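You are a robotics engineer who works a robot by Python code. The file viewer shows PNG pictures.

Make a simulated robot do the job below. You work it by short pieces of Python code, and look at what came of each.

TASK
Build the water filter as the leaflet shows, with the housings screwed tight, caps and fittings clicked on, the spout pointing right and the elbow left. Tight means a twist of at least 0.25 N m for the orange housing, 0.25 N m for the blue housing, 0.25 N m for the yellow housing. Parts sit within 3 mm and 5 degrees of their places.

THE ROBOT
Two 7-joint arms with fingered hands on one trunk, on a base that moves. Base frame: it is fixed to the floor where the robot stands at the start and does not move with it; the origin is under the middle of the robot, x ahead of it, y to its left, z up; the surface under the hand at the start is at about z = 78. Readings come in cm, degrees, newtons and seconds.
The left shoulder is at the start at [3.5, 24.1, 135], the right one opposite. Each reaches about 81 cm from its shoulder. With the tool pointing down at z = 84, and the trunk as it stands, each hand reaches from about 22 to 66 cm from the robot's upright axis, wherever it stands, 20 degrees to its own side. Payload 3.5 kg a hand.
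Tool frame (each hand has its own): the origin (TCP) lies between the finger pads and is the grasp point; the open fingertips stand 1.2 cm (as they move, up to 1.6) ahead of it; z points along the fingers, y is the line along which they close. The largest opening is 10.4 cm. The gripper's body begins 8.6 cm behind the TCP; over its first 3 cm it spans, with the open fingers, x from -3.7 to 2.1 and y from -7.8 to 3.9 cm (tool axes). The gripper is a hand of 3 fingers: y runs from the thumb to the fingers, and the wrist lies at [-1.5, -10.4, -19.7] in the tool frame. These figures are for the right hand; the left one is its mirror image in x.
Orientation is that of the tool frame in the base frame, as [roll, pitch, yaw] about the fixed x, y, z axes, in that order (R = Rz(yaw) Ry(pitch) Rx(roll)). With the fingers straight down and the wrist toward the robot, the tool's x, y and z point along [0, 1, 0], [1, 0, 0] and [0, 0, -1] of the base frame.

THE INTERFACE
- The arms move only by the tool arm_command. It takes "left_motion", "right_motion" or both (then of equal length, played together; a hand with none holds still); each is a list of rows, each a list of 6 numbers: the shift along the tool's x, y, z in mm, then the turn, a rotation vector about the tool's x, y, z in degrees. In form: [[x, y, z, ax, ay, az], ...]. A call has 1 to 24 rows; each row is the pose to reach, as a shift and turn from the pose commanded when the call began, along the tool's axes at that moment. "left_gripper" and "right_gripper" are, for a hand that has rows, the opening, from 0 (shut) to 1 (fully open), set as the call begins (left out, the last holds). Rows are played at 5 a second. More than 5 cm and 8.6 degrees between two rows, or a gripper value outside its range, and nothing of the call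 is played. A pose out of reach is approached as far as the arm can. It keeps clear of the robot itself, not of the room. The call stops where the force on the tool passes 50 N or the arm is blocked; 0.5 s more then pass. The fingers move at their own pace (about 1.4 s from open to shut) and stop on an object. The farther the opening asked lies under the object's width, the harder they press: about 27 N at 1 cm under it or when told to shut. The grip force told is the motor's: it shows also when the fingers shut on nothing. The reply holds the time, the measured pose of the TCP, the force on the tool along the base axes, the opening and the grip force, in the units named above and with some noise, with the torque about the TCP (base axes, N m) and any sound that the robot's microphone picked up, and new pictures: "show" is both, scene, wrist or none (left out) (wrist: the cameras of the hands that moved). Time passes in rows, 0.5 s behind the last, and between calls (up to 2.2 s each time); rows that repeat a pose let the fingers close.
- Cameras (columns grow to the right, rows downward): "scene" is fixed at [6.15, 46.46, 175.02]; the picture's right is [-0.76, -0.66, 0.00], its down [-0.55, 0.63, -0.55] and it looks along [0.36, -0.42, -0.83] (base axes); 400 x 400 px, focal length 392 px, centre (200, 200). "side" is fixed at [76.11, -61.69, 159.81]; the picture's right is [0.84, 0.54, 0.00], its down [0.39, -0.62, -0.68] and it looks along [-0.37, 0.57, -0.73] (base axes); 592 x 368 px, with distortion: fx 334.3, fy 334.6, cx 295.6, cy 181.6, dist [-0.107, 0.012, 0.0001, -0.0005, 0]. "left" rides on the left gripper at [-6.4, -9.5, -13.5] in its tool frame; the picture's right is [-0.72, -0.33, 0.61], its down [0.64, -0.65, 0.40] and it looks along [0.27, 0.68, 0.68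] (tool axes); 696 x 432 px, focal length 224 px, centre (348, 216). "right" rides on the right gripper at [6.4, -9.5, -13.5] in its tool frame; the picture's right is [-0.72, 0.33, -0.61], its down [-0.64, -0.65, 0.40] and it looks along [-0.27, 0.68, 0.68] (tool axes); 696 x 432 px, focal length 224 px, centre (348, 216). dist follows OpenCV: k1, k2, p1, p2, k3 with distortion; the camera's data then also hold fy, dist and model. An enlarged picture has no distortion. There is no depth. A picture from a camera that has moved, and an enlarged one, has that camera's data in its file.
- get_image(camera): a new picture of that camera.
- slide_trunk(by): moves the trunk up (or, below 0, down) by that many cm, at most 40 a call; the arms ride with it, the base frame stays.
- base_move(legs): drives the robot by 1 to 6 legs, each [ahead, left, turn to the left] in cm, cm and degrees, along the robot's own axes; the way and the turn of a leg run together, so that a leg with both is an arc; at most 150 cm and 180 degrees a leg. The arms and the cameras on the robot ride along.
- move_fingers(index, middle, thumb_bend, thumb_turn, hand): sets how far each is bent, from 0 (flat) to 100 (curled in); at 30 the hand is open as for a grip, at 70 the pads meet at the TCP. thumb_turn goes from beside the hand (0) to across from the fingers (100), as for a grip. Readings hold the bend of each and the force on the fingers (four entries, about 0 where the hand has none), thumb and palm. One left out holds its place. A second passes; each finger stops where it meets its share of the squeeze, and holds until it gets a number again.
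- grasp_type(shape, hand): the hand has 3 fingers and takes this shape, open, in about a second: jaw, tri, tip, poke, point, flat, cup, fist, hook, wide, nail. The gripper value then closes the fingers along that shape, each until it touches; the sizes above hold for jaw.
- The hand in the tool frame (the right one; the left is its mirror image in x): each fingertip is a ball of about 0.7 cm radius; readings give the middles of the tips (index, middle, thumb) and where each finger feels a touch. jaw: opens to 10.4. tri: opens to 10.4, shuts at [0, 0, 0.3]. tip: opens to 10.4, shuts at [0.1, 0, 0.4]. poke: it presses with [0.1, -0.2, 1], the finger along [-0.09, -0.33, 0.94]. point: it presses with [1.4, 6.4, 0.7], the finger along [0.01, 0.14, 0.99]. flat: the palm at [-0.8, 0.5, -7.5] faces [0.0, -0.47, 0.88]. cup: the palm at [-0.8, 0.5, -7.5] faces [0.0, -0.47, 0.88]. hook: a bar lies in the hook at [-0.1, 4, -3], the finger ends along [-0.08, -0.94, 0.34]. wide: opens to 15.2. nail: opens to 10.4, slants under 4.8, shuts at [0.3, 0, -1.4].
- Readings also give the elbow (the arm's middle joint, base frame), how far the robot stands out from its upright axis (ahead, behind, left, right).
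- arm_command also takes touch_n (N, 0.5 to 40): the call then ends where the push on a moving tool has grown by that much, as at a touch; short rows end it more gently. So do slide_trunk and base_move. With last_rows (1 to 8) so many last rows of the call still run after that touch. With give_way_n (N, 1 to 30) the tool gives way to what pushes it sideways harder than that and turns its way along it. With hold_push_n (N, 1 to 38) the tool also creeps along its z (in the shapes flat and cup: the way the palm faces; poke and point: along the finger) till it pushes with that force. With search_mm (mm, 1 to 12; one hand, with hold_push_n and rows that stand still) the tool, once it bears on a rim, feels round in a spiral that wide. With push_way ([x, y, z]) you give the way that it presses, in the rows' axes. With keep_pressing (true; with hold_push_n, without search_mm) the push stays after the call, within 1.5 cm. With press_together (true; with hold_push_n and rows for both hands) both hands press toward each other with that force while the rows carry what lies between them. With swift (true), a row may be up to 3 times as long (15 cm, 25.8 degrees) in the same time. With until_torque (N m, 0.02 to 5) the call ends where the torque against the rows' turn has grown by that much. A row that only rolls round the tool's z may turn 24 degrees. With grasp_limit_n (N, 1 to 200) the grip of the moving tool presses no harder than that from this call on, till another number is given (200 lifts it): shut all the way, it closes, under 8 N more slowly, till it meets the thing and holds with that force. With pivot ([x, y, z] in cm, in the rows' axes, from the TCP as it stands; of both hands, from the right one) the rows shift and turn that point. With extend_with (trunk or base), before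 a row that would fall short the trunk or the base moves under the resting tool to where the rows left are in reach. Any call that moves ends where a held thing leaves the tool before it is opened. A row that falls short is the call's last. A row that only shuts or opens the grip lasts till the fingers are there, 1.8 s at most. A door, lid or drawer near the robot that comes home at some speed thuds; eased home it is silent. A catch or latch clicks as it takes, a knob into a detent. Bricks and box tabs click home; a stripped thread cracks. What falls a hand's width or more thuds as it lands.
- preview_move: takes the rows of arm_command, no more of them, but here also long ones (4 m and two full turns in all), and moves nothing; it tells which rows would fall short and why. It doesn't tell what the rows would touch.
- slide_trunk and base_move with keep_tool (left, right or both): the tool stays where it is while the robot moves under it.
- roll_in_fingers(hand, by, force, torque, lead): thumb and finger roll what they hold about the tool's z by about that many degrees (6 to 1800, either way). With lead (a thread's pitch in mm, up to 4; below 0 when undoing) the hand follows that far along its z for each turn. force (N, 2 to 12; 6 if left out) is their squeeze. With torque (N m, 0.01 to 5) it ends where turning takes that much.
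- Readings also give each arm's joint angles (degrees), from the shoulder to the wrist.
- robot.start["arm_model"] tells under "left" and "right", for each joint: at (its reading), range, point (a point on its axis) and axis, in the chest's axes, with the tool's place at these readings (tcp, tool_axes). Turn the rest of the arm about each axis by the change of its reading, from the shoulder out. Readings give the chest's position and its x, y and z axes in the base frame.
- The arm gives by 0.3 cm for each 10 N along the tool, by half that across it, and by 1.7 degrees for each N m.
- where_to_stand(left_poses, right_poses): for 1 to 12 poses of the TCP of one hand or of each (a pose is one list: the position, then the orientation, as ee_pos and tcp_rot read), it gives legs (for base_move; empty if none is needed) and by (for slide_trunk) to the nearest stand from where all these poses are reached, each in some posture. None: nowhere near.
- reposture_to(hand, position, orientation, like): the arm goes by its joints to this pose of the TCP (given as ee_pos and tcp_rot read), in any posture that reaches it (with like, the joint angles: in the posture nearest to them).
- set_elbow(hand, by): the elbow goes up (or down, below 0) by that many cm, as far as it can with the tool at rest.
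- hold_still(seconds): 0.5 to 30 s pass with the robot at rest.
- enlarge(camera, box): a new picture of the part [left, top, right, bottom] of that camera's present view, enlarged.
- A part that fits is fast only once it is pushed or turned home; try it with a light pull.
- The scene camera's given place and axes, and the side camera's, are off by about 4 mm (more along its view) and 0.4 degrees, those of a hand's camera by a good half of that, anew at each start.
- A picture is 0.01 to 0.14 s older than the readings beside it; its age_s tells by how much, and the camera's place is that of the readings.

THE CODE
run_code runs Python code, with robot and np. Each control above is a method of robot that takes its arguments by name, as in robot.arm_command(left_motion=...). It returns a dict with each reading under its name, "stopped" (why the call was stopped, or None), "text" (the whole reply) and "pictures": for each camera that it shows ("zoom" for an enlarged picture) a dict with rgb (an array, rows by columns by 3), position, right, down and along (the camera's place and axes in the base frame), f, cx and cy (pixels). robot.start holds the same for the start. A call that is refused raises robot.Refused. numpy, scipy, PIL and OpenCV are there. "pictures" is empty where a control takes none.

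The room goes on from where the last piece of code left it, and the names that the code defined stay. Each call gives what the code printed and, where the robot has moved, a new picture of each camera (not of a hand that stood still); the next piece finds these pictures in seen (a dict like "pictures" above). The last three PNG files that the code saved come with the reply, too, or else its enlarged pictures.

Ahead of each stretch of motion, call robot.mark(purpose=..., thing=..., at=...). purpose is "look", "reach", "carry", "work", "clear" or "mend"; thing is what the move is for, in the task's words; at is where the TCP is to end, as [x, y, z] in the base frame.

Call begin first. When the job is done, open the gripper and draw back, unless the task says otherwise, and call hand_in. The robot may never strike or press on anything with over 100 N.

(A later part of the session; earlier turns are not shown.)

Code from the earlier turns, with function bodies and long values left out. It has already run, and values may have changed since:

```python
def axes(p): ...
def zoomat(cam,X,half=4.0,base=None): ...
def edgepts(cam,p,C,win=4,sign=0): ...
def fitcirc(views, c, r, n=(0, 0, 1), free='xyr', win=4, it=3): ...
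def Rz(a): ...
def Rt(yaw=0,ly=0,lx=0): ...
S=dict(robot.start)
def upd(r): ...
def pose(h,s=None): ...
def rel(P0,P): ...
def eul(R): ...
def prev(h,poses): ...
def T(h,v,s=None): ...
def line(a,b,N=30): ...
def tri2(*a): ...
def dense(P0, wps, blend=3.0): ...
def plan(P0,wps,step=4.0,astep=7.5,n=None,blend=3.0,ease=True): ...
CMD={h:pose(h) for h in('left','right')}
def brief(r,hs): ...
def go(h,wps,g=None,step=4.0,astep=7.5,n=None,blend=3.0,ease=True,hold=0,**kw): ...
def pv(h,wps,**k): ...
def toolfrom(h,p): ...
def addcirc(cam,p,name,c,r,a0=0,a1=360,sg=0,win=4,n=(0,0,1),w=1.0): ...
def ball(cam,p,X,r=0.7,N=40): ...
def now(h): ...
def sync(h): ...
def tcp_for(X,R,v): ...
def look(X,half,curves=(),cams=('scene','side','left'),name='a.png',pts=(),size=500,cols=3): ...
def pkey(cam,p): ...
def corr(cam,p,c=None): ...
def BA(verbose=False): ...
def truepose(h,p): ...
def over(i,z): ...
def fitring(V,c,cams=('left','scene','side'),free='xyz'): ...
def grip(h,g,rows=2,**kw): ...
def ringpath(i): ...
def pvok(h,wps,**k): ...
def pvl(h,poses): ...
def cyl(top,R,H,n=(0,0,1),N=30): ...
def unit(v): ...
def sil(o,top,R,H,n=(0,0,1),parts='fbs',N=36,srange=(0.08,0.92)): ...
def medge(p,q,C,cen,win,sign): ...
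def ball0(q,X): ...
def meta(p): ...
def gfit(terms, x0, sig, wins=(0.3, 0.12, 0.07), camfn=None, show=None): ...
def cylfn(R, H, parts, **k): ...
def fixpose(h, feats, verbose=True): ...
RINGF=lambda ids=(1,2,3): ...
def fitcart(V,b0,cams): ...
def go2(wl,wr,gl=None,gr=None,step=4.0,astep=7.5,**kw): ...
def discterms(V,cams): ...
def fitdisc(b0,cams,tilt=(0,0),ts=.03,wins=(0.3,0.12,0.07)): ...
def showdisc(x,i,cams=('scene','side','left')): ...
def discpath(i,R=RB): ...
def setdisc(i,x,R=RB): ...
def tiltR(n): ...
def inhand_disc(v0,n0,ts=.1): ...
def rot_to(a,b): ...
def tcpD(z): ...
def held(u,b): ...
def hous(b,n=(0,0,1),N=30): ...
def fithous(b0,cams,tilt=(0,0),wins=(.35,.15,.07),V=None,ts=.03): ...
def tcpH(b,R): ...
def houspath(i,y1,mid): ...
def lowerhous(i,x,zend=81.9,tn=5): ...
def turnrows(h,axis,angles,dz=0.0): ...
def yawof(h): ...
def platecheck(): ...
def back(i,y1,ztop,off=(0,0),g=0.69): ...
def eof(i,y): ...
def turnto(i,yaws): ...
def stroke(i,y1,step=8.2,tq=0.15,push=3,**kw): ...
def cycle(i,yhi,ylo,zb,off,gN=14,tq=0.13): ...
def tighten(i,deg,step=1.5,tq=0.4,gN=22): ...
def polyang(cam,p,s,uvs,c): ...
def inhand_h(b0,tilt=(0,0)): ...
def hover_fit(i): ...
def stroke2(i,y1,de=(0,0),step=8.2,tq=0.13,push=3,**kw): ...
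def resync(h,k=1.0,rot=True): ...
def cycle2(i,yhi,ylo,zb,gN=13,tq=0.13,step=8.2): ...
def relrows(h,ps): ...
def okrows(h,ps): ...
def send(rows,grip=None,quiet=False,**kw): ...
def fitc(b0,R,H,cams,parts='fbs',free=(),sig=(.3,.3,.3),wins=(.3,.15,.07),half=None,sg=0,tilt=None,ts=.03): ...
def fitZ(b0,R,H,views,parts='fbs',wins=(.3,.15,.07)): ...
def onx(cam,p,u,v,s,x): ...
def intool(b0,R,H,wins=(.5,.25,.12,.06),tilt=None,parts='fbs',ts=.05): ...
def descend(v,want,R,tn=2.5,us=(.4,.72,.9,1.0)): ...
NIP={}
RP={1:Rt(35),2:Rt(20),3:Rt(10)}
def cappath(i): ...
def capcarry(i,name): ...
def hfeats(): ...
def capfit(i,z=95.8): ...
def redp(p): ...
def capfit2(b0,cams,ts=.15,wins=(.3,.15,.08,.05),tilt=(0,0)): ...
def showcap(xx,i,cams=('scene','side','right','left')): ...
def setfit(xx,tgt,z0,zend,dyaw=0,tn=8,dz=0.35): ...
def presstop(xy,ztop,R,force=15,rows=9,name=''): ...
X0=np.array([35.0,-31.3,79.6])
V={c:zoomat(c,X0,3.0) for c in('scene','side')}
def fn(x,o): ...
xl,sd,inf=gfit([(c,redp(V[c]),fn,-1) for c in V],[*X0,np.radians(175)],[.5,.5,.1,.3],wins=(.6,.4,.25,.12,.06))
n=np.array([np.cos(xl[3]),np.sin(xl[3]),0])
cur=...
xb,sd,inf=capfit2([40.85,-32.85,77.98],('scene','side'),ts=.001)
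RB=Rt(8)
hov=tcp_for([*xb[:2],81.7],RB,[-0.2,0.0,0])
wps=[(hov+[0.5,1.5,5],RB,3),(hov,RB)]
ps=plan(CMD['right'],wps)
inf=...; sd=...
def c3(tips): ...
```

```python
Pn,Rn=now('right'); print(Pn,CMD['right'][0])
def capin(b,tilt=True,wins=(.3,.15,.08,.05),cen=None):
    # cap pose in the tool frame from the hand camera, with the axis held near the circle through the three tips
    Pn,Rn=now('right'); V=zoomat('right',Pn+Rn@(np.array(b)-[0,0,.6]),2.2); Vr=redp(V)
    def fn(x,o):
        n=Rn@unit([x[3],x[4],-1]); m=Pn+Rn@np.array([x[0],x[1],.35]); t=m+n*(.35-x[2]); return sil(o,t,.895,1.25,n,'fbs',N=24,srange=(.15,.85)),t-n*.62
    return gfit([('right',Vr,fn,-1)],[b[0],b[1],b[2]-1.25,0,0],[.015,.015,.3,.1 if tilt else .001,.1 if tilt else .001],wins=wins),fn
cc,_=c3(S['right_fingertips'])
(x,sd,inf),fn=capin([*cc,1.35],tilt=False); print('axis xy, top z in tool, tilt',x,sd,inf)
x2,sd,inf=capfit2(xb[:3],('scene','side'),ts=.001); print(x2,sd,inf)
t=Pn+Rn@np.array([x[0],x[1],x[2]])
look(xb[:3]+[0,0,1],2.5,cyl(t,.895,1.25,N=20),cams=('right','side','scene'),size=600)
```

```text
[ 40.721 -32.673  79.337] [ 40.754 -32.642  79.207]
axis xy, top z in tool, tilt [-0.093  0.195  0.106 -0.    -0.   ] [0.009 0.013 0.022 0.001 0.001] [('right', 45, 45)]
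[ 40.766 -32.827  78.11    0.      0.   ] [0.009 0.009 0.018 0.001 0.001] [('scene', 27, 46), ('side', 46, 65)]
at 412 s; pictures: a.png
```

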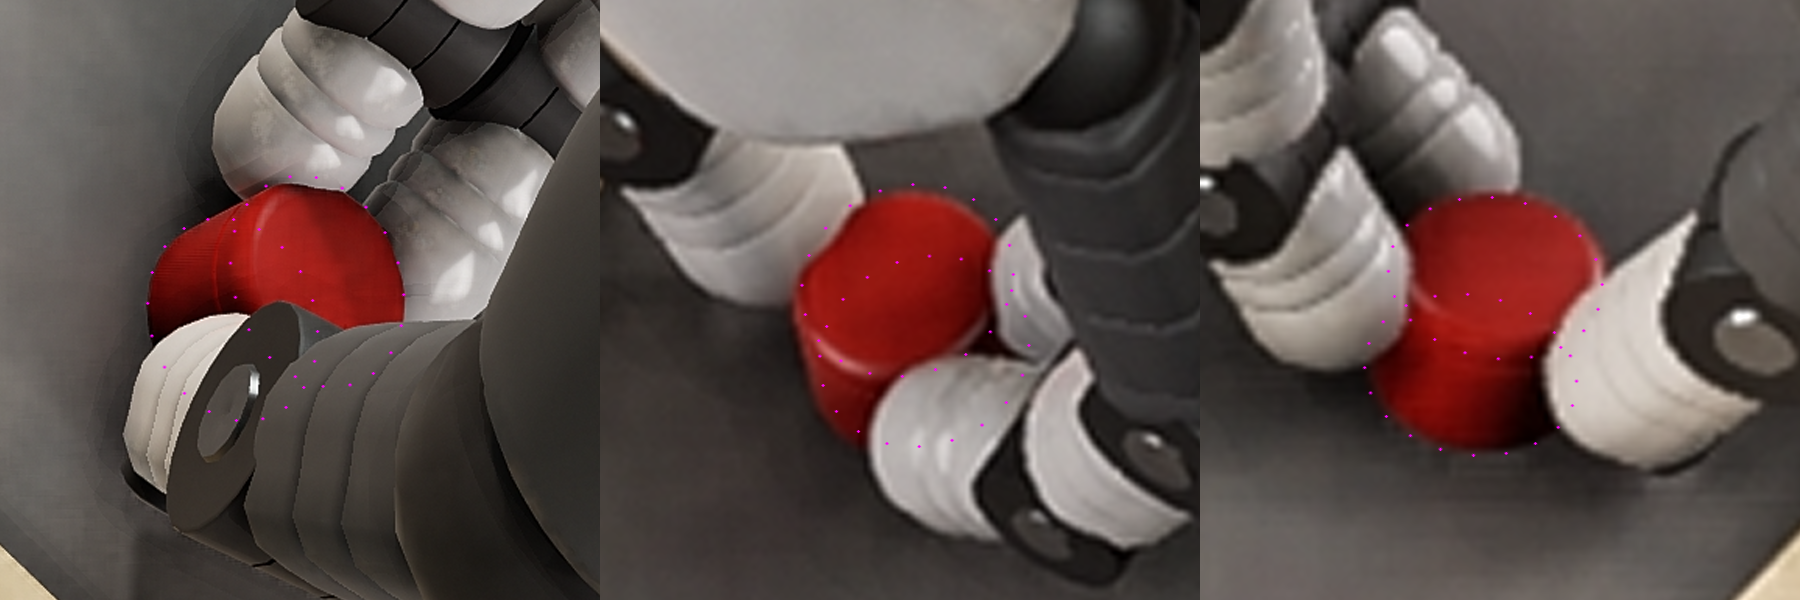

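```python
resync('right',0.7)
vC=np.array([-0.11,0.19,1.35]); tips0=np.array(S['right_fingertips'])
robot.mark(purpose='carry',thing='red cap to the blue housing',at=[33.8,-0.5,95.6])
c,Rc=CMD['right']
send({'right':[(c+[0,0,z],Rc) for z in(.3,.9,1.8)]})
tips=np.array(S['right_fingertips']); print(tips-tips0,c3(tips))
if np.abs(tips-tips0).max()<0.12:
    c,Rc=CMD['right']; R=RP[2]; t=lambda z: np.array([*NIP[2][:2],z])-R@vC
    wps=[(c+[0.5,3,12],Rc,7),(t(98.4)+[4.5,-8,0],R,4),(t(97.4),R,1),(t(95.8),R)]
    ps=plan(CMD['right'],wps); assert okrows('right',ps)
    send({'right':ps}); print(resync('right'),S['right_elbow'],S['right_joint angles'])
    cc,rho=c3(S['right_fingertips']); print(cc,rho)
    if S['right_opening']>0.8:
        tp=fixpose('right',hfeats())
        b0=tp[0]+tp[1]@np.array([*cc,1.35])
        xx,sd,inf=capfit2(b0,('right','side','scene','left'))
        print(xx,sd,inf, 'in tool',tp[1].T@(xx[:3]-tp[0]),NIP[2])
        showcap(xx,2)
```

```text
t 412.6 stopped: None
  right pos [40.8, -32.64, 81.26] rot [180.0, 0.4, 97.9] F [-0.3, -0.2, 0.0] M [0.01, -0.01, 0.0] open 1.4 grip 8.4 ff [4.2, 3.7, 0.0, 0.1, 7.1, 0.0] tips [[0.53, 1.21, 0.35], [-1.16, 1.19, 0.29], [0.01, -1.28, 0.22]]
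   | right_touch: [[0.4, 0.86, 0.27], [-0.7, 0.83, 0.26], [0.01, -0.75, 0.27]]
   | right joints allow a turn about the tool's z of: [170.0, -20.0]
[[-0.06 -0.21 -0.03]
 [ 0.    0.03 -0.05]
 [ 0.02 -0.04 -0.08]] (array([-0.302,  0.084]), np.float64(1.3995845155107167))
at 413 s; pictures: scene, right, side
```

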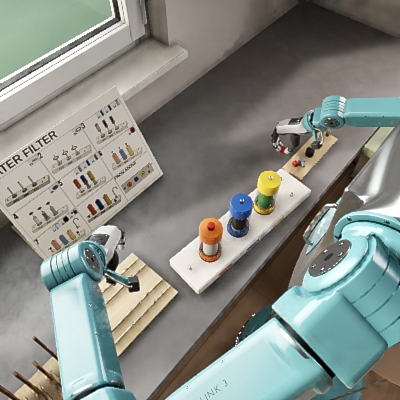

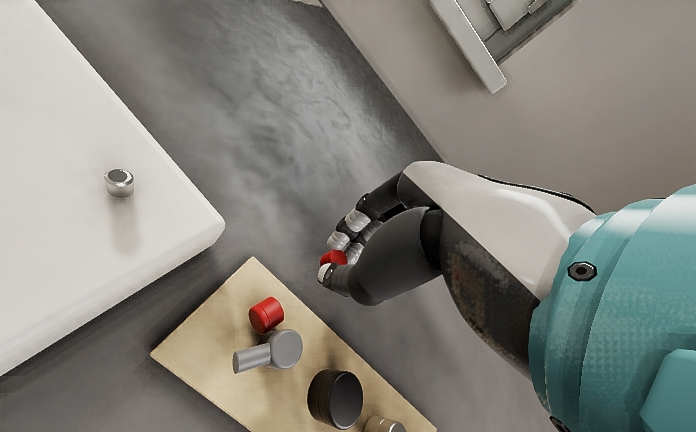

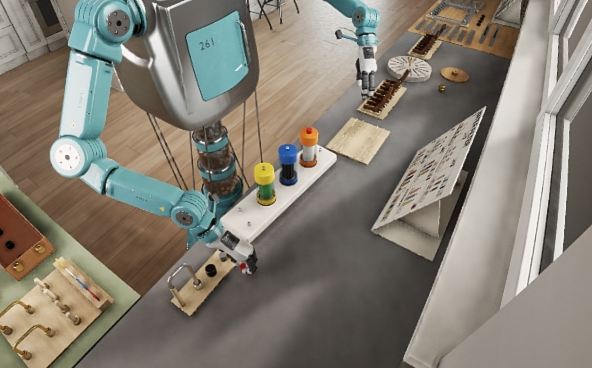

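```python
Pn,Rn=now('right')
(x,sd,inf),fn=capin([-0.15,0.17,1.35],tilt=False); print('axis xy, top z in tool, tilt',x,sd,inf)
(x1,sd,inf),fn=capin([-0.15,0.17,1.35],tilt=True); print('axis xy, top z in tool, tilt',x1,sd,inf)
t=Pn+Rn@np.array([-0.093,0.195,0.106])
x2,sd,inf=capfit2(t-[0,0,1.25],('scene','side','right')); print(x2,sd,inf,Rn.T@(x2[:3]-Pn))
look(t-[0,0,.25],2.5,cyl(t,.895,1.25,N=20),cams=('right','side','scene'),size=600)
r=robot.get_image(camera='right'); print(r.keys()); print(r['text'])
```

```text
axis xy, top z in tool, tilt [-0.105  0.192  0.148 -0.    -0.   ] [0.009 0.013 0.022 0.001 0.001] [('right', 41, 46)]
axis xy, top z in tool, tilt [-0.142  0.173  0.161 -0.063 -0.059] [0.014 0.014 0.047 0.043 0.059] [('right', 37, 42)]
[ 41.043 -32.72   79.868  -0.083   0.012] [0.024 0.014 0.011 0.034 0.025] [('scene', 9, 37), ('side', 12, 28), ('right', 42, 46)] [-0.043  0.131  1.264]
dict_keys(['stopped', 'text', 'taken', 'pictures'])
taken
at 413 s; pictures: a.png
```

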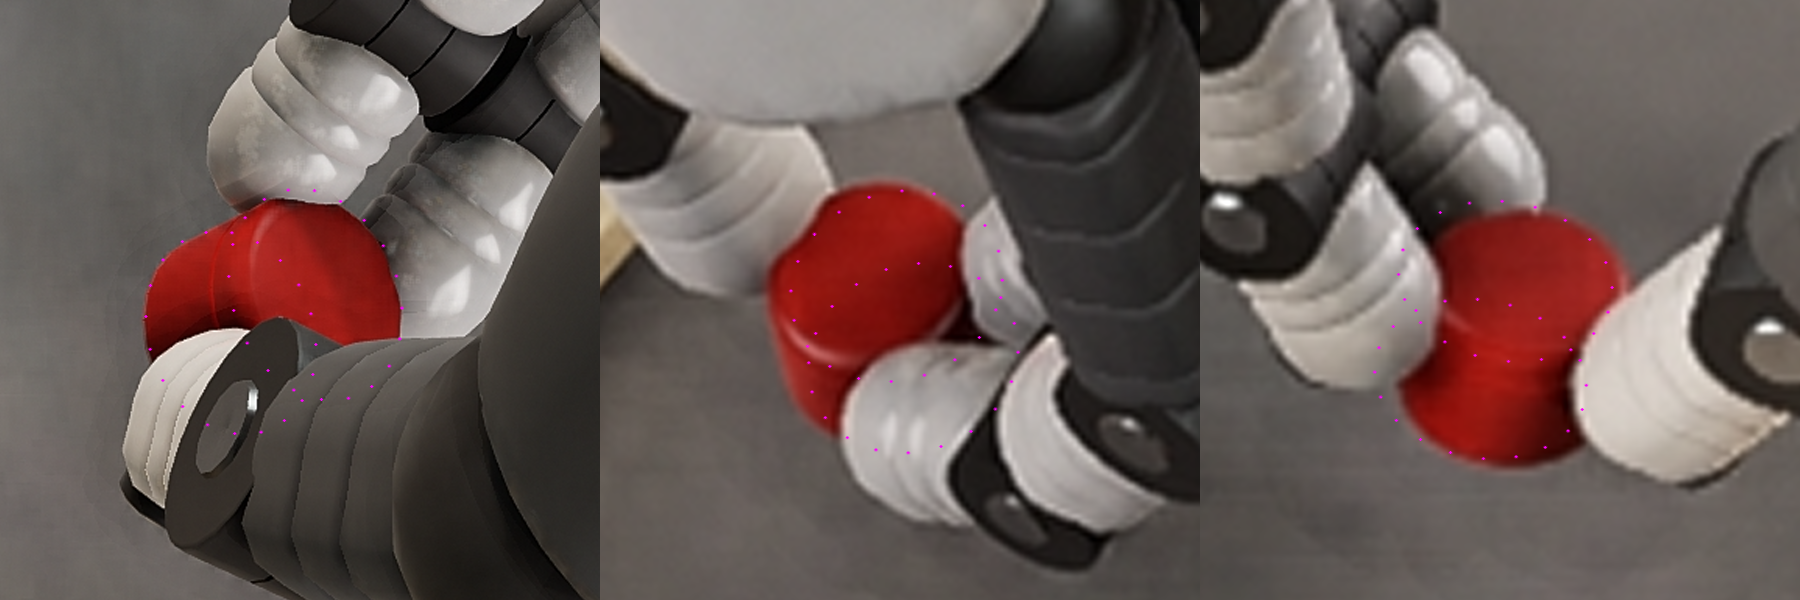

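```python
def handcrop(): return robot.enlarge(camera='right',box=[305,230,365,290])['pictures']['zoom']['rgb']
A=handcrop()
robot.mark(purpose='mend',thing='red cap: check that the grip holds',at=list(map(float,CMD['right'][0])))
r=upd(robot.hold_still(seconds=1.5)); brief(r,['right'])
B=handcrop()
from PIL import Image
A=np.asarray(A);B=np.asarray(B);print(A.shape)
D=np.clip(128+2*(B.astype(int)-A.astype(int)),0,255).astype(np.uint8)
Image.fromarray(np.hstack([A,B,D]).astype(np.uint8)).resize((1800,600)).save('a.png')
(x,sd,inf),fn=capin([-0.15,0.17,1.35],tilt=False); print('axis xy, top z in tool, tilt',x,sd,inf)
(x1,sd,inf),fn=capin([-0.15,0.17,1.35],tilt=True); print('axis xy, top z in tool, tilt',x1,sd,inf)
```

```text
t 414.1 stopped: None
  right pos [40.79, -32.63, 81.23] rot [-179.9, 0.4, 97.9] F [0.6, -0.1, 0.6] M [0.0, 0.01, 0.03] open 1.4 grip 9.1 ff [4.3, 3.8, 0.1, 0.0, 7.1, 0.1] tips [[0.53, 1.21, 0.35], [-1.16, 1.19, 0.29], [0.01, -1.28, 0.22]]
   | left_mean force: [0.12, 0.09, -0.03]
   | right_mean force: [-0.14, -0.08, -0.09]
   | right_touch: [[0.41, 0.93, 0.25], [-0.78, 0.83, 0.27], [0.03, -0.73, 0.35]]
(432, 696, 3)
axis xy, top z in tool, tilt [-0.105  0.192  0.148 -0.    -0.   ] [0.009 0.013 0.022 0.001 0.001] [('right', 42, 47)]
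axis xy, top z in tool, tilt [-0.142  0.173  0.163 -0.064 -0.061] [0.014 0.014 0.041 0.04  0.047] [('right', 38, 43)]
at 414 s; pictures: scene, side, a.png
```

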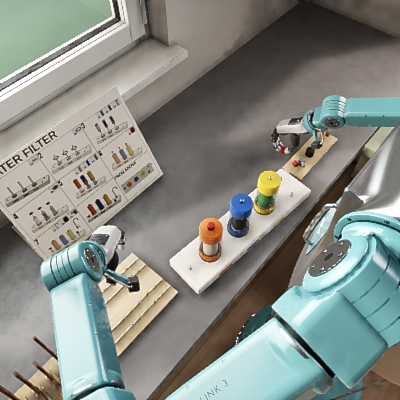

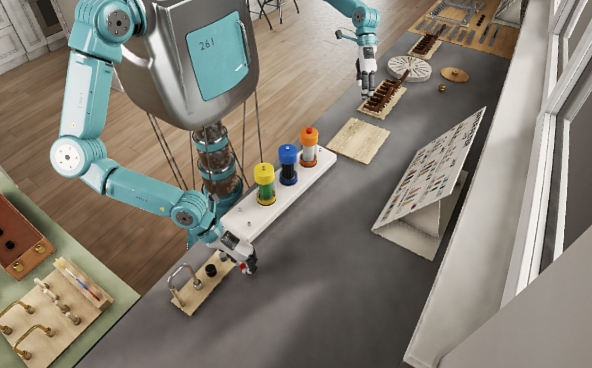

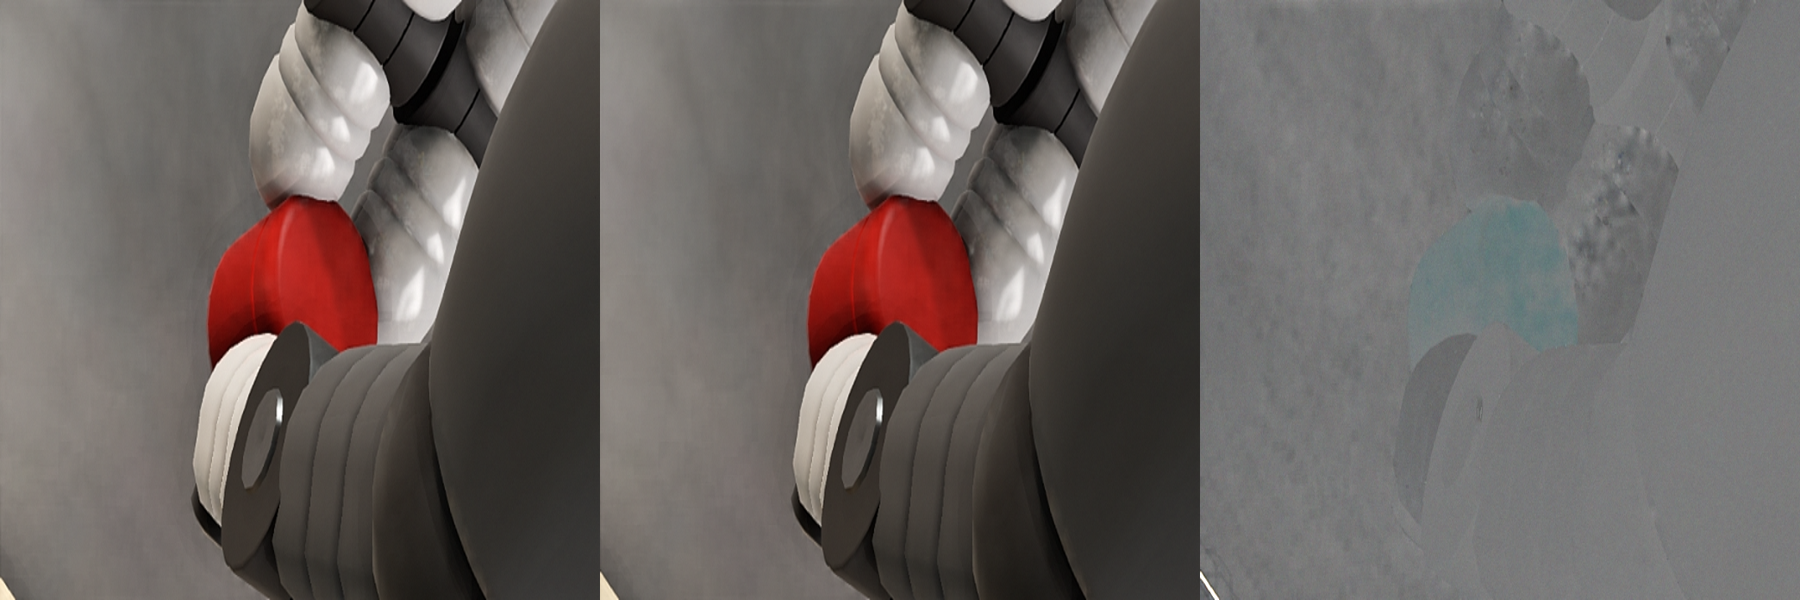

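```python
vC=np.array([-0.09,0.22,1.38])
robot.mark(purpose='carry',thing='red cap to the blue housing',at=[33.8,-0.5,95.6])
c,Rc=CMD['right']; R=RP[2]; t=lambda z: np.array([*NIP[2][:2],z])-R@vC
wps=[(c+[0.5,3,12],Rc,7),(t(98.2)+[4.5,-8,0],R,4),(t(97.4),R,1),(t(95.8),R)]
ps=plan(CMD['right'],wps,step=3.2); ps=[(c+(ps[0][0]-c)*.35,Rc)]+ps; assert okrows('right',ps); print(len(ps))
send({'right':ps}); print(resync('right'),S['right_elbow'],S['right_joint angles'])
cc,rho=c3(S['right_fingertips']); print(cc,rho)
if S['right_opening']>0.8:
    (x1,sd,inf),fn=capin([-0.15,0.17,1.35],tilt=True); print('axis xy, top z in tool, tilt',x1,sd,inf)
    tp=fixpose('right',hfeats())
    b0=tp[0]+tp[1]@vC
    xx,sd,inf=capfit2(b0,('right','side','scene','left'))
    print(xx,sd,inf, 'in tool',tp[1].T@(xx[:3]-tp[0]),NIP[2])
    showcap(xx,2)
```

```text
17
t 417.8 stopped: None
  right pos [33.86, -0.52, 97.21] rot [-179.7, 0.1, 109.9] F [-0.1, -0.6, -0.1] M [0.01, -0.05, 0.01] open 1.41 grip 9.5 ff [3.9, 4.1, 0.1, 0.1, 7.0, 0.0] tips [[0.53, 1.21, 0.35], [-1.16, 1.19, 0.29], [0.01, -1.28, 0.22]]
   | right_touch: [[0.43, 0.92, 0.29], [-0.84, 0.78, 0.34], [-0.02, -0.74, 0.31]]
   | right joints allow a turn about the tool's z of: [40.0, -240.0]
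(array([ 0.18, -0.08,  0.02]), array([-0.23,  0.2 , -0.11])) [12.56, -28.5, 106.08] [16.2, 12.1, -54.9, 121.9, -3.8, -90.3, 37.6]
[-0.302  0.084] 1.3995845155107167
axis xy, top z in tool, tilt [-0.138  0.177  0.158 -0.045 -0.018] [0.013 0.014 0.045 0.038 0.059] [('right', 46, 51)]
cam offset [-0.013 -0.015  0.003 -0.059  0.035  0.01 ] sd [0.033 0.034 0.017] [(32, 35), (34, 35), (36, 36), (36, 36), (35, 36), (36, 36)] tcp-cmd [-0.088 -0.058 -0.01 ] rot [-0.075 -0.042 -0.07 ]
[33.92  -0.637 95.845 -0.077  0.003] [0.015 0.013 0.01  0.021 0.019] [('right', 48, 52), ('side', 36, 67), ('scene', 11, 42), ('left', 4, 8)] in tool [-0.104  0.199  1.341] [33.847 -0.468 94.271]
at 418 s; pictures: scene, right, side, a.png
```

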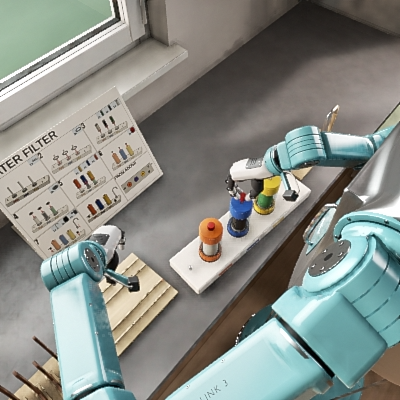

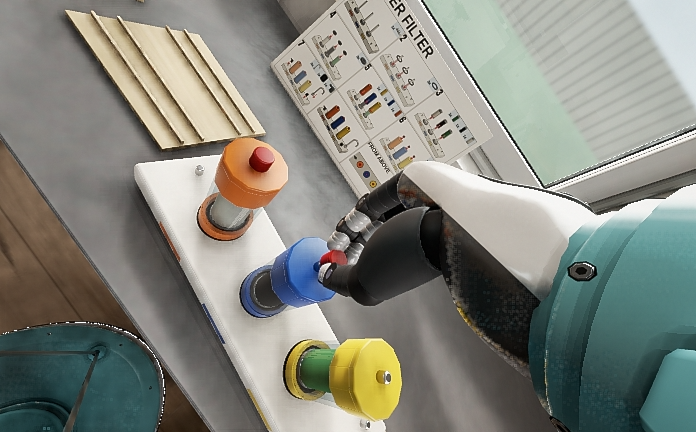

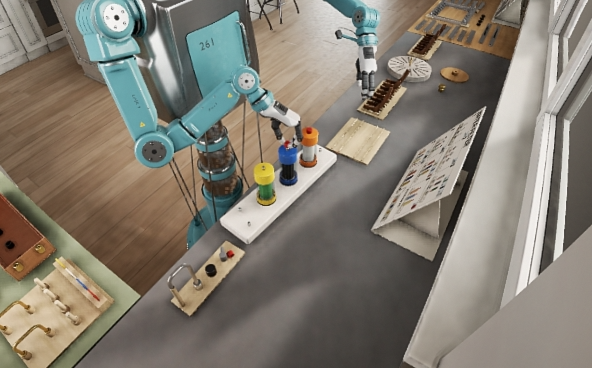

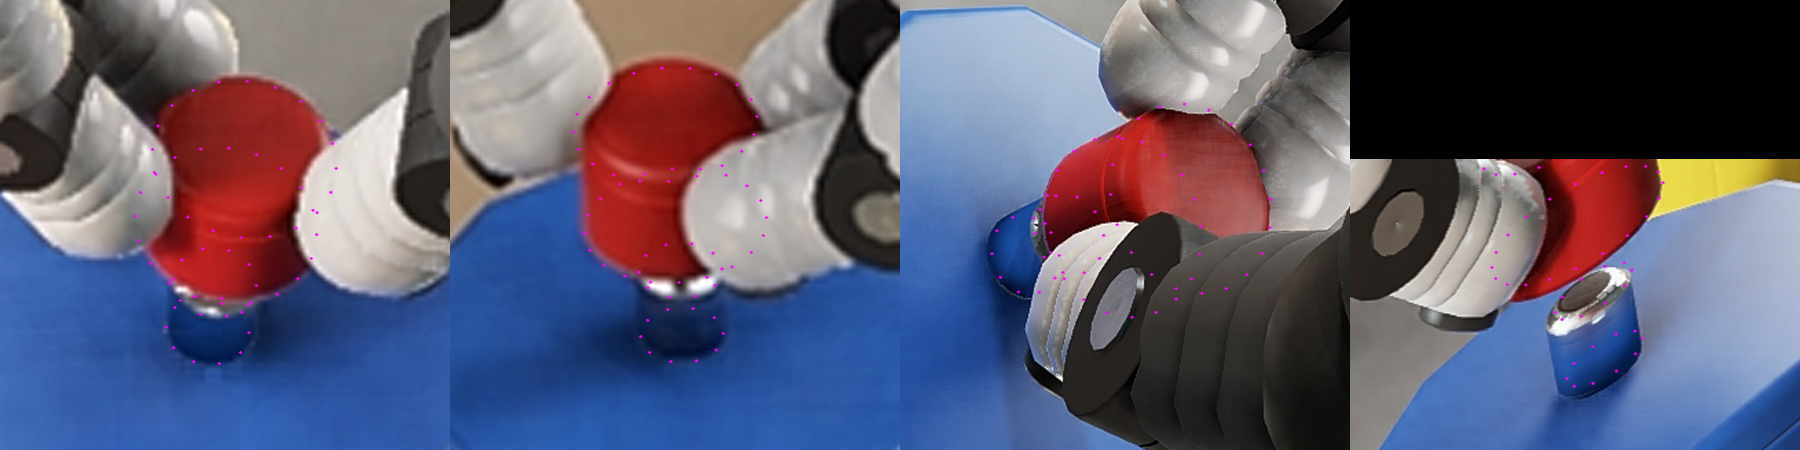

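```python
xx2=np.array([33.90,-0.625,95.845,-0.035,-0.015])
robot.mark(purpose='carry',thing='red cap onto the blue housing',at=[33.8,-0.4,95.6])
r,z=setfit(xx2,NIP[2][:2],95.55,93.95,tn=8)
b0=np.array([*NIP[2][:2],max(z,94.27)])
tp=fixpose('right',hfeats())
xx,sd,inf=capfit2(b0,('right','side','scene','left')); print(xx,sd,inf)
showcap(xx,2)
```

```text
t 419.4 stopped: None
  right pos [33.61, -0.32, 95.65] rot [-177.7, -0.1, 109.9] F [0.2, -1.9, 3.8] M [-0.01, -0.02, -0.01] open 1.47 grip 9.3 ff [2.8, 4.5, 0.0, 0.0, 7.4, 0.1] tips [[0.69, 1.24, 0.39], [-1.08, 1.11, 0.18], [0.09, -1.32, 0.17]]
   | right_touch: [[0.33, 0.83, 0.25], [-0.82, 0.83, 0.15], [-0.04, -0.73, 0.15]]
   | right joints allow a turn about the tool's z of: [40.0, -230.0]
bottom z about 94.2175902281415 [12.09, -28.05, 105.88]
cam offset [ 0.097 -0.068  0.044 -0.046  0.066 -0.009] sd [0.031 0.032 0.017] [(32, 35), (33, 33), (36, 36), (36, 36), (36, 36), (36, 36)] tcp-cmd [-0.077 -0.016  0.241] rot [ 0.204  0.005 -0.064]
[33.889 -0.43  94.437 -0.093  0.019] [0.015 0.012 0.009 0.023 0.018] [('right', 45, 52), ('side', 20, 62), ('scene', 21, 46), ('left', 11, 24)]
at 419 s; pictures: scene, right, side, a.png
```

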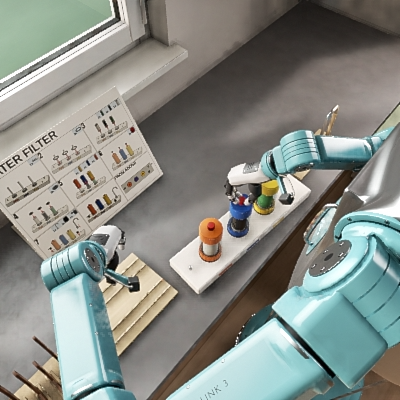

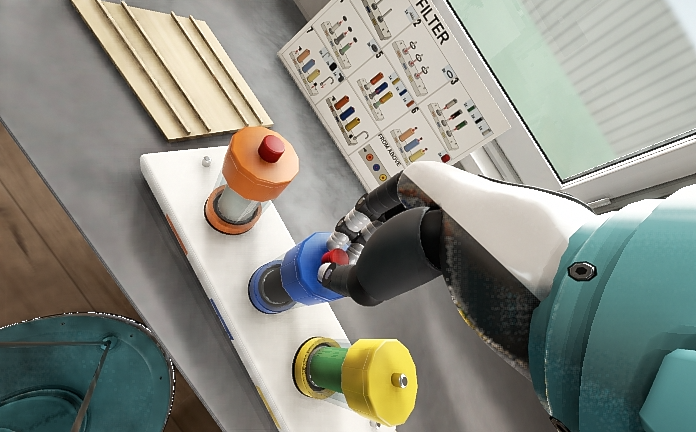

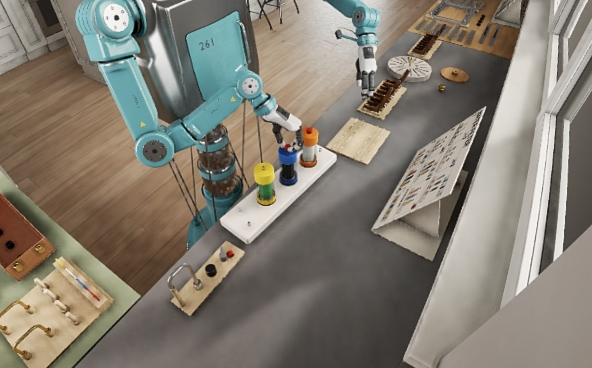

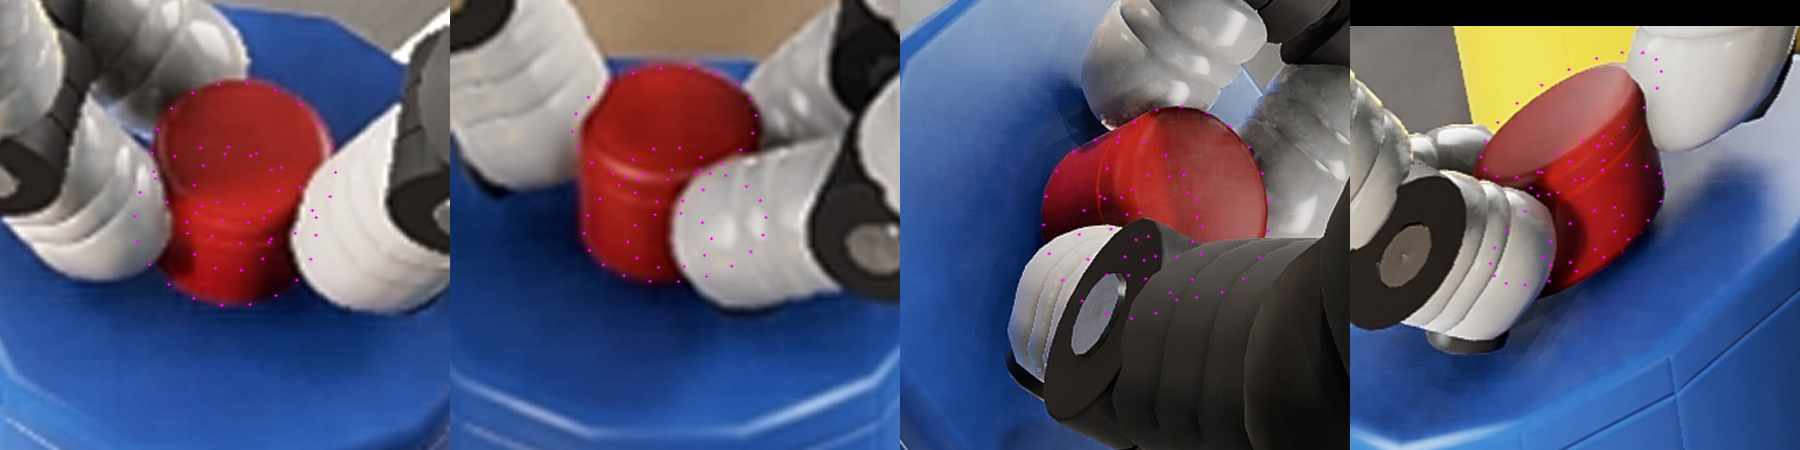

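```python
r=presstop(NIP[2][:2],95.8,RP[2],force=15,rows=9,name='press the red cap home on the blue housing')
print(S['right_elbow'],now('right')[0])
```

```text
t 425.6 stopped: None
  right pos [33.46, 0.07, 96.6] rot [179.4, -0.5, 110.5] F [-2.7, 4.5, 15.5] M [-0.02, 0.07, 0.02] open 0.0 grip 12.9 ff [0.1, 13.2, 0.0, 0.0, 0.0, 0.1] tips [[0.62, -0.07, 0.28], [-1.1, -0.02, 0.14], [-0.1, -0.63, 0.23]]
   | left_mean force: [0.06, 0.13, -0.08]
   | right_mean force: [-1.53, 1.3, 11.18]
   | right_touch: [-, [-0.77, -0.22, 0.58], -]
   | right joints allow a turn about the tool's z of: [30.0, -240.0]
   | heard: snap
[11.5, -28.0, 106.4] [33.366 -0.028 96.528]
at 426 s; pictures: scene, right, side
```

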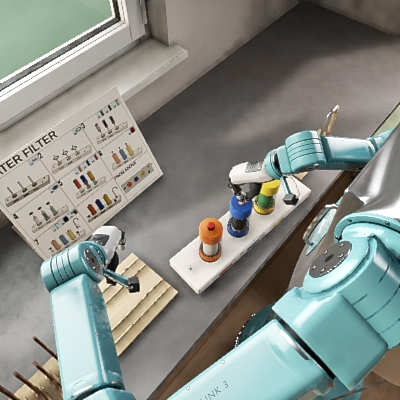

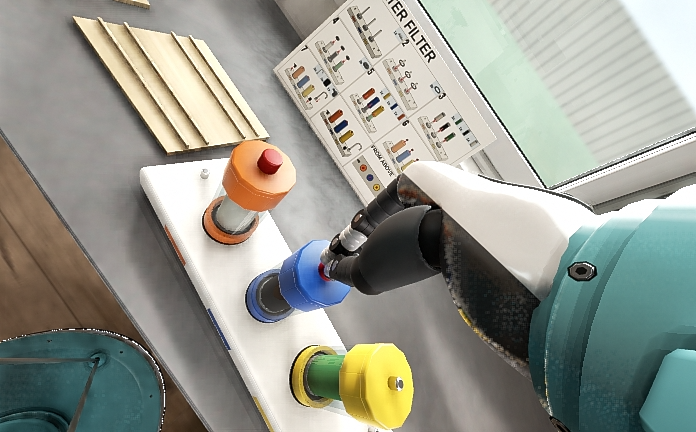

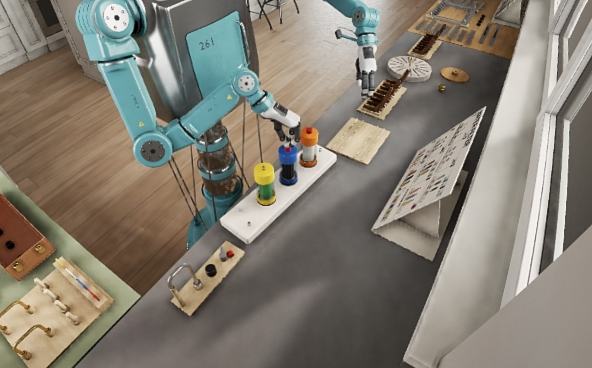

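```python
def tipsim(s,th0,mu,vf,gap=0.05,muf=1.0,T=0.9,dt=4e-5,vup=0.0):
    # vectorised 2D model: board corner at (0,.7), table z=0, cap 1.25 x 1.79, open face ahead (+x)
    s,th0,mu,vf=np.broadcast_arrays(*[np.array(a,float) for a in(s,th0,mu,vf)]); s,th0,mu,vf=[a.ravel() for a in(s,th0,mu,vf)]
    a0,a1,R=.665,-.585,.895; I=.35; th=np.radians(th0)
    ax=lambda th:(np.stack([np.cos(th),-np.sin(th)],1),np.stack([np.sin(th),np.cos(th)],1))
    e,u=ax(th); p=np.array([0,.7])+u*(R+gap)+e*(s-a0)[:,None]; v=np.zeros_like(p); w=np.zeros(len(s))
    F0=p+e*(a0+.7); k=2e5; c=500
    for i in range(int(T/dt)):
        t=i*dt; e,u=ax(th); F=np.zeros_like(p); F[:,1]=-981; M=np.zeros(len(s))
        def con(pt,n,d,m,vo=0):
            nonlocal F,M
            r=pt-p; vv=v+w[:,None]*np.stack([r[:,1],-r[:,0]],1)-vo; vn=(vv*n).sum(1); tt=np.stack([n[:,1],-n[:,0]],1); vt=(vv*tt).sum(1)
            N=np.where(d>0,np.maximum(k*d-c*vn,0),0); f=n*N[:,None]-tt*(np.clip(vt*2000,-m*N,m*N))[:,None]
            F+=f; M+=r[:,1]*f[:,0]-r[:,0]*f[:,1]
        up=np.tile([0,1.],(len(s),1)); fw=np.tile([1.,0],(len(s),1))
        for a in(a0,a1):
            for b in(R,-R):
                q=p+e*a+u*b; con(q,up,-q[:,1],mu); ins=(q[:,0]<0)&(q[:,1]<.7); top=(.7-q[:,1])<-q[:,0]
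                con(q,np.where(top[:,None],up,fw),np.where(ins,np.where(top,.7-q[:,1],-q[:,0]),-1),mu)
        C=np.tile([0,.7],(len(s),1)); la=((C-p)*e).sum(1); lb=((C-p)*u).sum(1)
        D=np.stack([lb+R,R-lb,la-a1,a0-la],1); j=D.argmin(1); con(C,np.choose(j[:,None],[u,-u,e,-e]),D.min(1),mu)
        vo=np.stack([vf,vf*vup],1); Fp=F0+vo*t; la=np.clip(((Fp-p)*e).sum(1),a1,a0); lb=np.clip(((Fp-p)*u).sum(1),-R,R); q=p+e*la[:,None]+u*lb[:,None]
        d=q-Fp; L=np.linalg.norm(d,axis=1)+1e-9; con(q,d/L[:,None],.7-L,muf,vo)
        v+=F*dt; w+=M/I*dt; p+=v*dt; th=th+w*dt
    return np.degrees(th),p[:,0]
import time; t0=time.time()
ss=[.5,.65,.8,.95]; ths=[5,15,25]; mus=[.3,.5,.8,1.2]; vfs=[3.5,8]
G=np.meshgrid(ss,ths,vfs,mus,indexing='ij')
TH,X=tipsim(G[0],G[1],G[3],G[2],T=.8,dt=1e-4); TH=TH.reshape(G[0].shape); X=X.reshape(G[0].shape)
for i,s_ in enumerate(ss):
    for j,t_ in enumerate(ths):
        print(s_,t_,[[ (int(round(a)),round(float(b),1)) for a,b in zip(TH[i,j,k],X[i,j,k])] for k in range(2)])
print(time.time()-t0)
```

```text
0.5 5 [[(0, -0.2), (0, -0.2), (0, -0.2), (0, -0.2)], [(0, -0.2), (0, -0.2), (0, -0.2), (0, -0.2)]]
0.5 15 [[(0, 0.6), (90, 1.6), (90, 1.0), (90, 1.0)], [(0, 0.6), (0, 0.6), (90, 1.5), (90, 1.2)]]
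0.5 25 [[(0, 0.6), (90, 1.9), (90, 1.5), (90, 1.0)], [(0, 0.9), (90, 2.0), (90, 1.4), (90, 1.2)]]
0.65 5 [[(90, 1.6), (90, 1.1), (90, 1.2), (90, 1.1)], [(0, 0.6), (90, 1.7), (90, 1.4), (90, 1.3)]]
0.65 15 [[(0, 0.6), (90, 1.7), (90, 1.2), (90, 1.1)], [(0, 0.9), (90, 1.9), (90, 1.4), (90, 1.3)]]
0.65 25 [[(0, 0.6), (90, 1.8), (90, 1.6), (90, 1.2)], [(0, 0.8), (90, 2.0), (90, 1.5), (90, 1.3)]]
0.8 5 [[(90, 1.7), (90, 1.3), (90, 1.3), (90, 1.3)], [(0, 0.6), (90, 1.6), (90, 1.5), (90, 1.4)]]
0.8 15 [[(0, 0.6), (90, 1.8), (90, 1.4), (90, 1.4)], [(0, 0.6), (90, 1.8), (90, 1.5), (90, 1.5)]]
0.8 25 [[(0, 0.6), (33, 1.0), (90, 1.6), (90, 1.4)], [(0, 0.9), (90, 2.0), (90, 1.6), (90, 1.5)]]
0.95 5 [[(90, 1.5), (90, 1.6), (90, 1.6), (90, 1.5)], [(90, 2.0), (90, 1.7), (90, 1.6), (90, 1.6)]]
0.95 15 [[(0, 0.6), (90, 1.6), (90, 1.6), (90, 1.6)], [(0, 0.6), (90, 1.8), (90, 1.7), (90, 1.6)]]
0.95 25 [[(0, 0.6), (90, 1.8), (90, 1.6), (90, 1.6)], [(0, 0.6), (90, 2.0), (90, 1.7), (90, 1.7)]]
17.10161828994751
at 426 s; pictures: none, as the robot has not moved
```

```python
print(resync('right',0.7))
c,Rc=CMD['right']
RF=Rt(-23.5)
hov=tcp_for([*xl[:2],82.8],RF,[-0.25,-0.05,0])
wps=[(c+[0,0,3.5],Rc,2),(np.array([38,-14,99.3]),Rt(3),6),(hov+[0.3,0.5,6],RF,4),(hov,RF)]
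ps=plan(CMD['right'],wps); print(len(ps),okrows('right',ps))
if okrows('right',ps):
    robot.mark(purpose='mend',thing='fallen red cap',at=list(map(float,hov-[0,0,2.8])))
    send({'right':ps},{'right':0.19})
    print(resync('right'),S['right_elbow'],S['right_joint angles'])
    Pn,Rn=now('right')
    def lying(cams,x0,sg=(.3,.3,.01,.2)):
        V={c:zoomat(c,x0[:3],2.5) for c in cams}
        def fn(x,o):
            n=np.array([np.cos(x[3]),np.sin(x[3]),0]); n=n if (o-x[:3])@n>0 else -n
            return sil(o,x[:3]+.625*n,.895,1.25,n,'fbs',N=24,srange=(.15,.85)),x[:3]
        return gfit([(c,redp(V[c]),fn,-1) for c in V],x0,sg,wins=(.4,.25,.12,.06))
    x2,sd,inf=lying(('right',),xl); print(x2,np.degrees(x2[3]),sd,inf,'in tool',Rn.T@(x2[:3]-Pn),'by fixed cams',CMD['right'][1].T@(xl[:3]-CMD['right'][0]))
    n=np.array([np.cos(x2[3]),np.sin(x2[3]),0])
    look(xl[:3]+[0,0,1],4,cyl(x2[:3]+.625*n,.895,1.25,n,N=20),cams=('right','side','scene'),size=600)
```

```text
(array([-0.19,  0.31,  0.  ]), array([ 0.65, -0.4 ,  0.45]))
12 True
t 428.4 stopped: None
  right pos [35.37, -31.29, 82.24] rot [-179.7, 0.6, 66.5] F [0.4, -0.3, 0.8] M [-0.02, -0.03, -0.02] open 1.8 grip 0.1 ff [0.0, 0.0, 0.0, 0.0, 0.1, 0.0] tips [[0.6, 1.67, 0.46], [-1.08, 1.73, 0.37], [-0.09, -1.66, 0.27]]
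   | right joints allow a turn about the tool's z of: [190.0, -60.0]
(array([ 0.05, -0.15, -0.62]), array([-0.48,  0.52,  0.03])) [0.25, -39.53, 109.13] [-9.9, 33.1, -21.8, 105.9, -7.6, -60.4, 61.4]
[ 35.13  -31.124  79.605   2.778] 159.16164284630196 [0.01  0.008 0.01  0.018] [('right', 48, 54)] in tool [ 0.114 -0.132  2.519] by fixed cams [-0.102 -0.142  2.58 ]
at 428 s; pictures: scene, right, side, a.png
```

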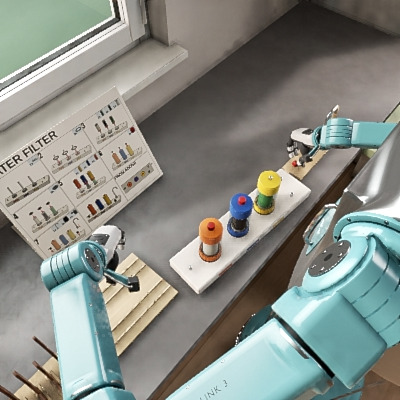

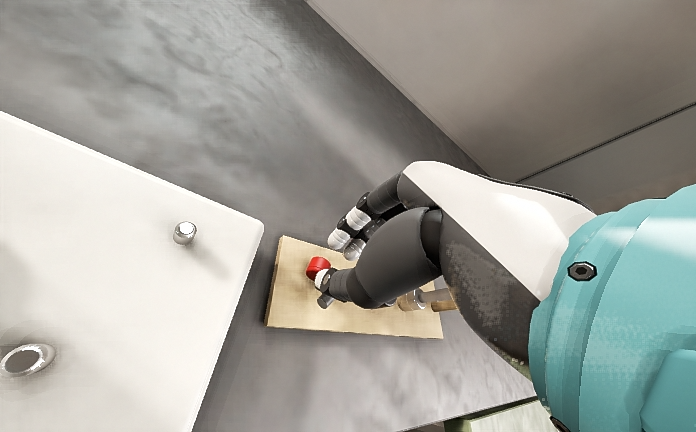

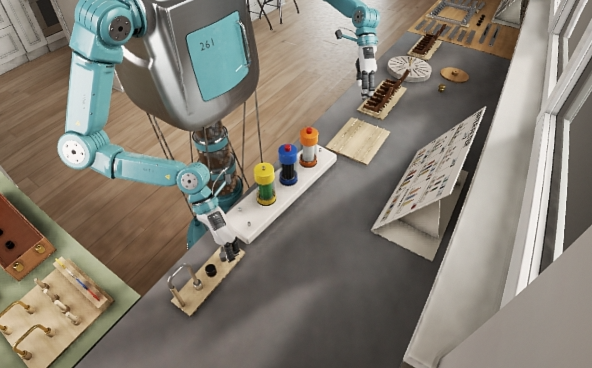

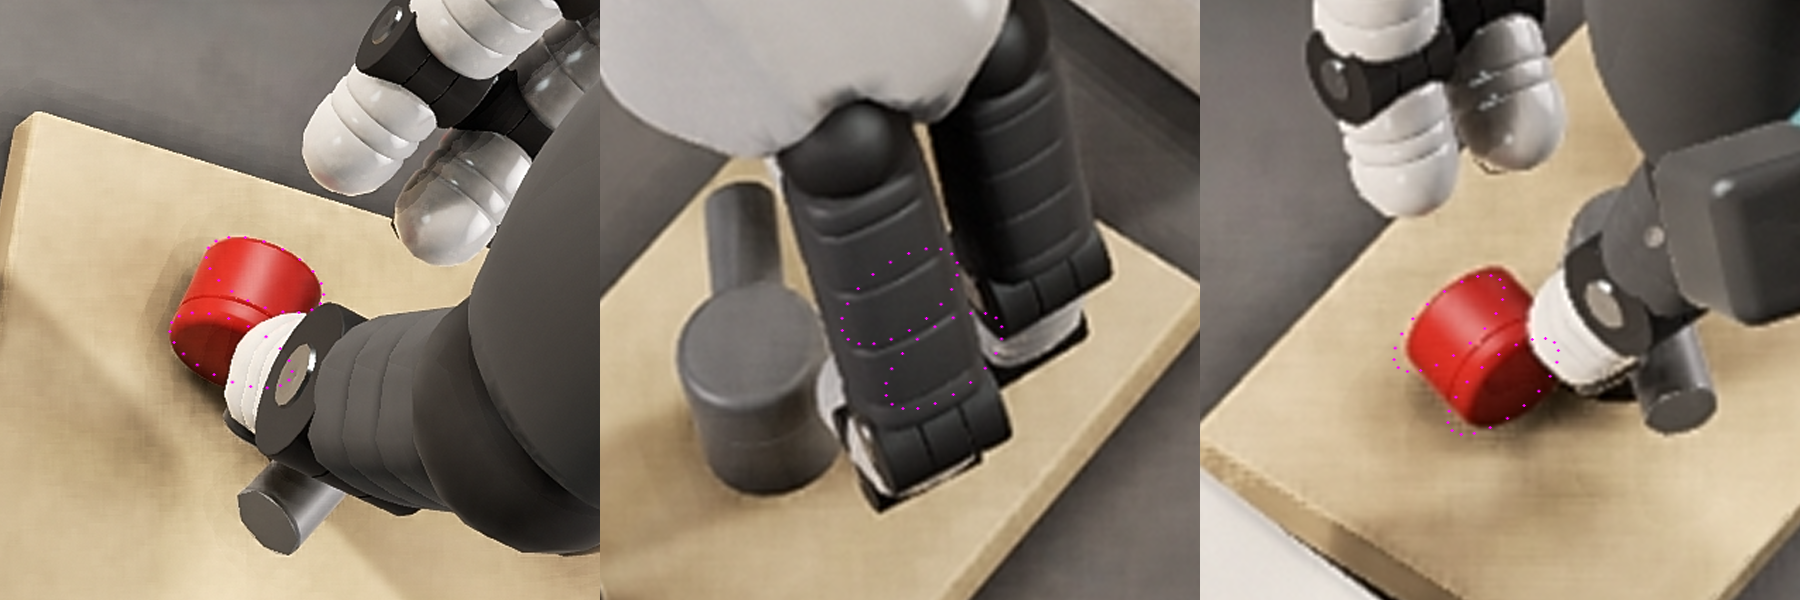

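```python
RF=Rt(-22.5)
r=descend([0.07,-0.11,2.57],[-0.25,0.0,0.38],RF,tn=2.0)
print(S['right_finger forces'])
if not r['stopped']:
    r=grip('right',0.08,2,grasp_limit_n=7)
Pn,Rn=now('right'); print(Pn)
x2,sd,inf=lying(('right',),xl); print(x2,np.degrees(x2[3]),sd,inf,'in tool',Rn.T@(x2[:3]-Pn))
n=np.array([np.cos(x2[3]),np.sin(x2[3]),0])
look(xl[:3],3,cyl(x2[:3]+.625*n,.895,1.25,n,N=20),cams=('right','side','scene'),size=600)
```

```text
t 429.8 stopped: None
  right pos [35.23, -30.98, 80.08] rot [179.8, -0.1, 67.1] F [-0.7, 0.4, 1.0] M [0.02, 0.02, 0.02] open 1.8 grip 0.1 ff [0.0, 0.0, 0.0, 0.1, 0.6, 0.1] tips [[0.6, 1.67, 0.46], [-1.08, 1.73, 0.37], [-0.09, -1.66, 0.27]]
   | right_touch: [-, -, [0.26, -2.07, 1.24]]
   | right joints allow a turn about the tool's z of: [180.0, -60.0]
[0.0, 0.0, 0.0, 0.1, 0.6, 0.1]
t 430.8 stopped: None
  right pos [35.23, -30.99, 80.1] rot [179.8, -0.1, 67.1] F [-0.1, -0.3, 0.3] M [-0.03, 0.02, 0.01] open 1.31 grip 7.2 ff [3.7, 1.5, 0.0, 0.0, 5.3, 0.0] tips [[0.49, 1.35, 0.34], [-1.13, 1.4, 0.38], [0.06, -1.16, 0.4]]
   | left_mean force: [-0.01, -0.03, 0.05]
   | right_mean force: [0.03, -0.21, 0.26]
   | right_touch: [[0.44, 0.85, 0.3], [-1.11, 0.7, 0.35], [0.02, -0.68, 0.26]]
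   | right joints allow a turn about the tool's z of: [180.0, -60.0]
[ 35.134 -31.04   80.037]
[ 35.285 -31.4    79.605   2.746] 157.34784272109675 [0.011 0.009 0.01  0.017] [('right', 51, 53)] in tool [-0.272  0.278  0.432]
at 431 s; pictures: scene, right, side, a.png
```

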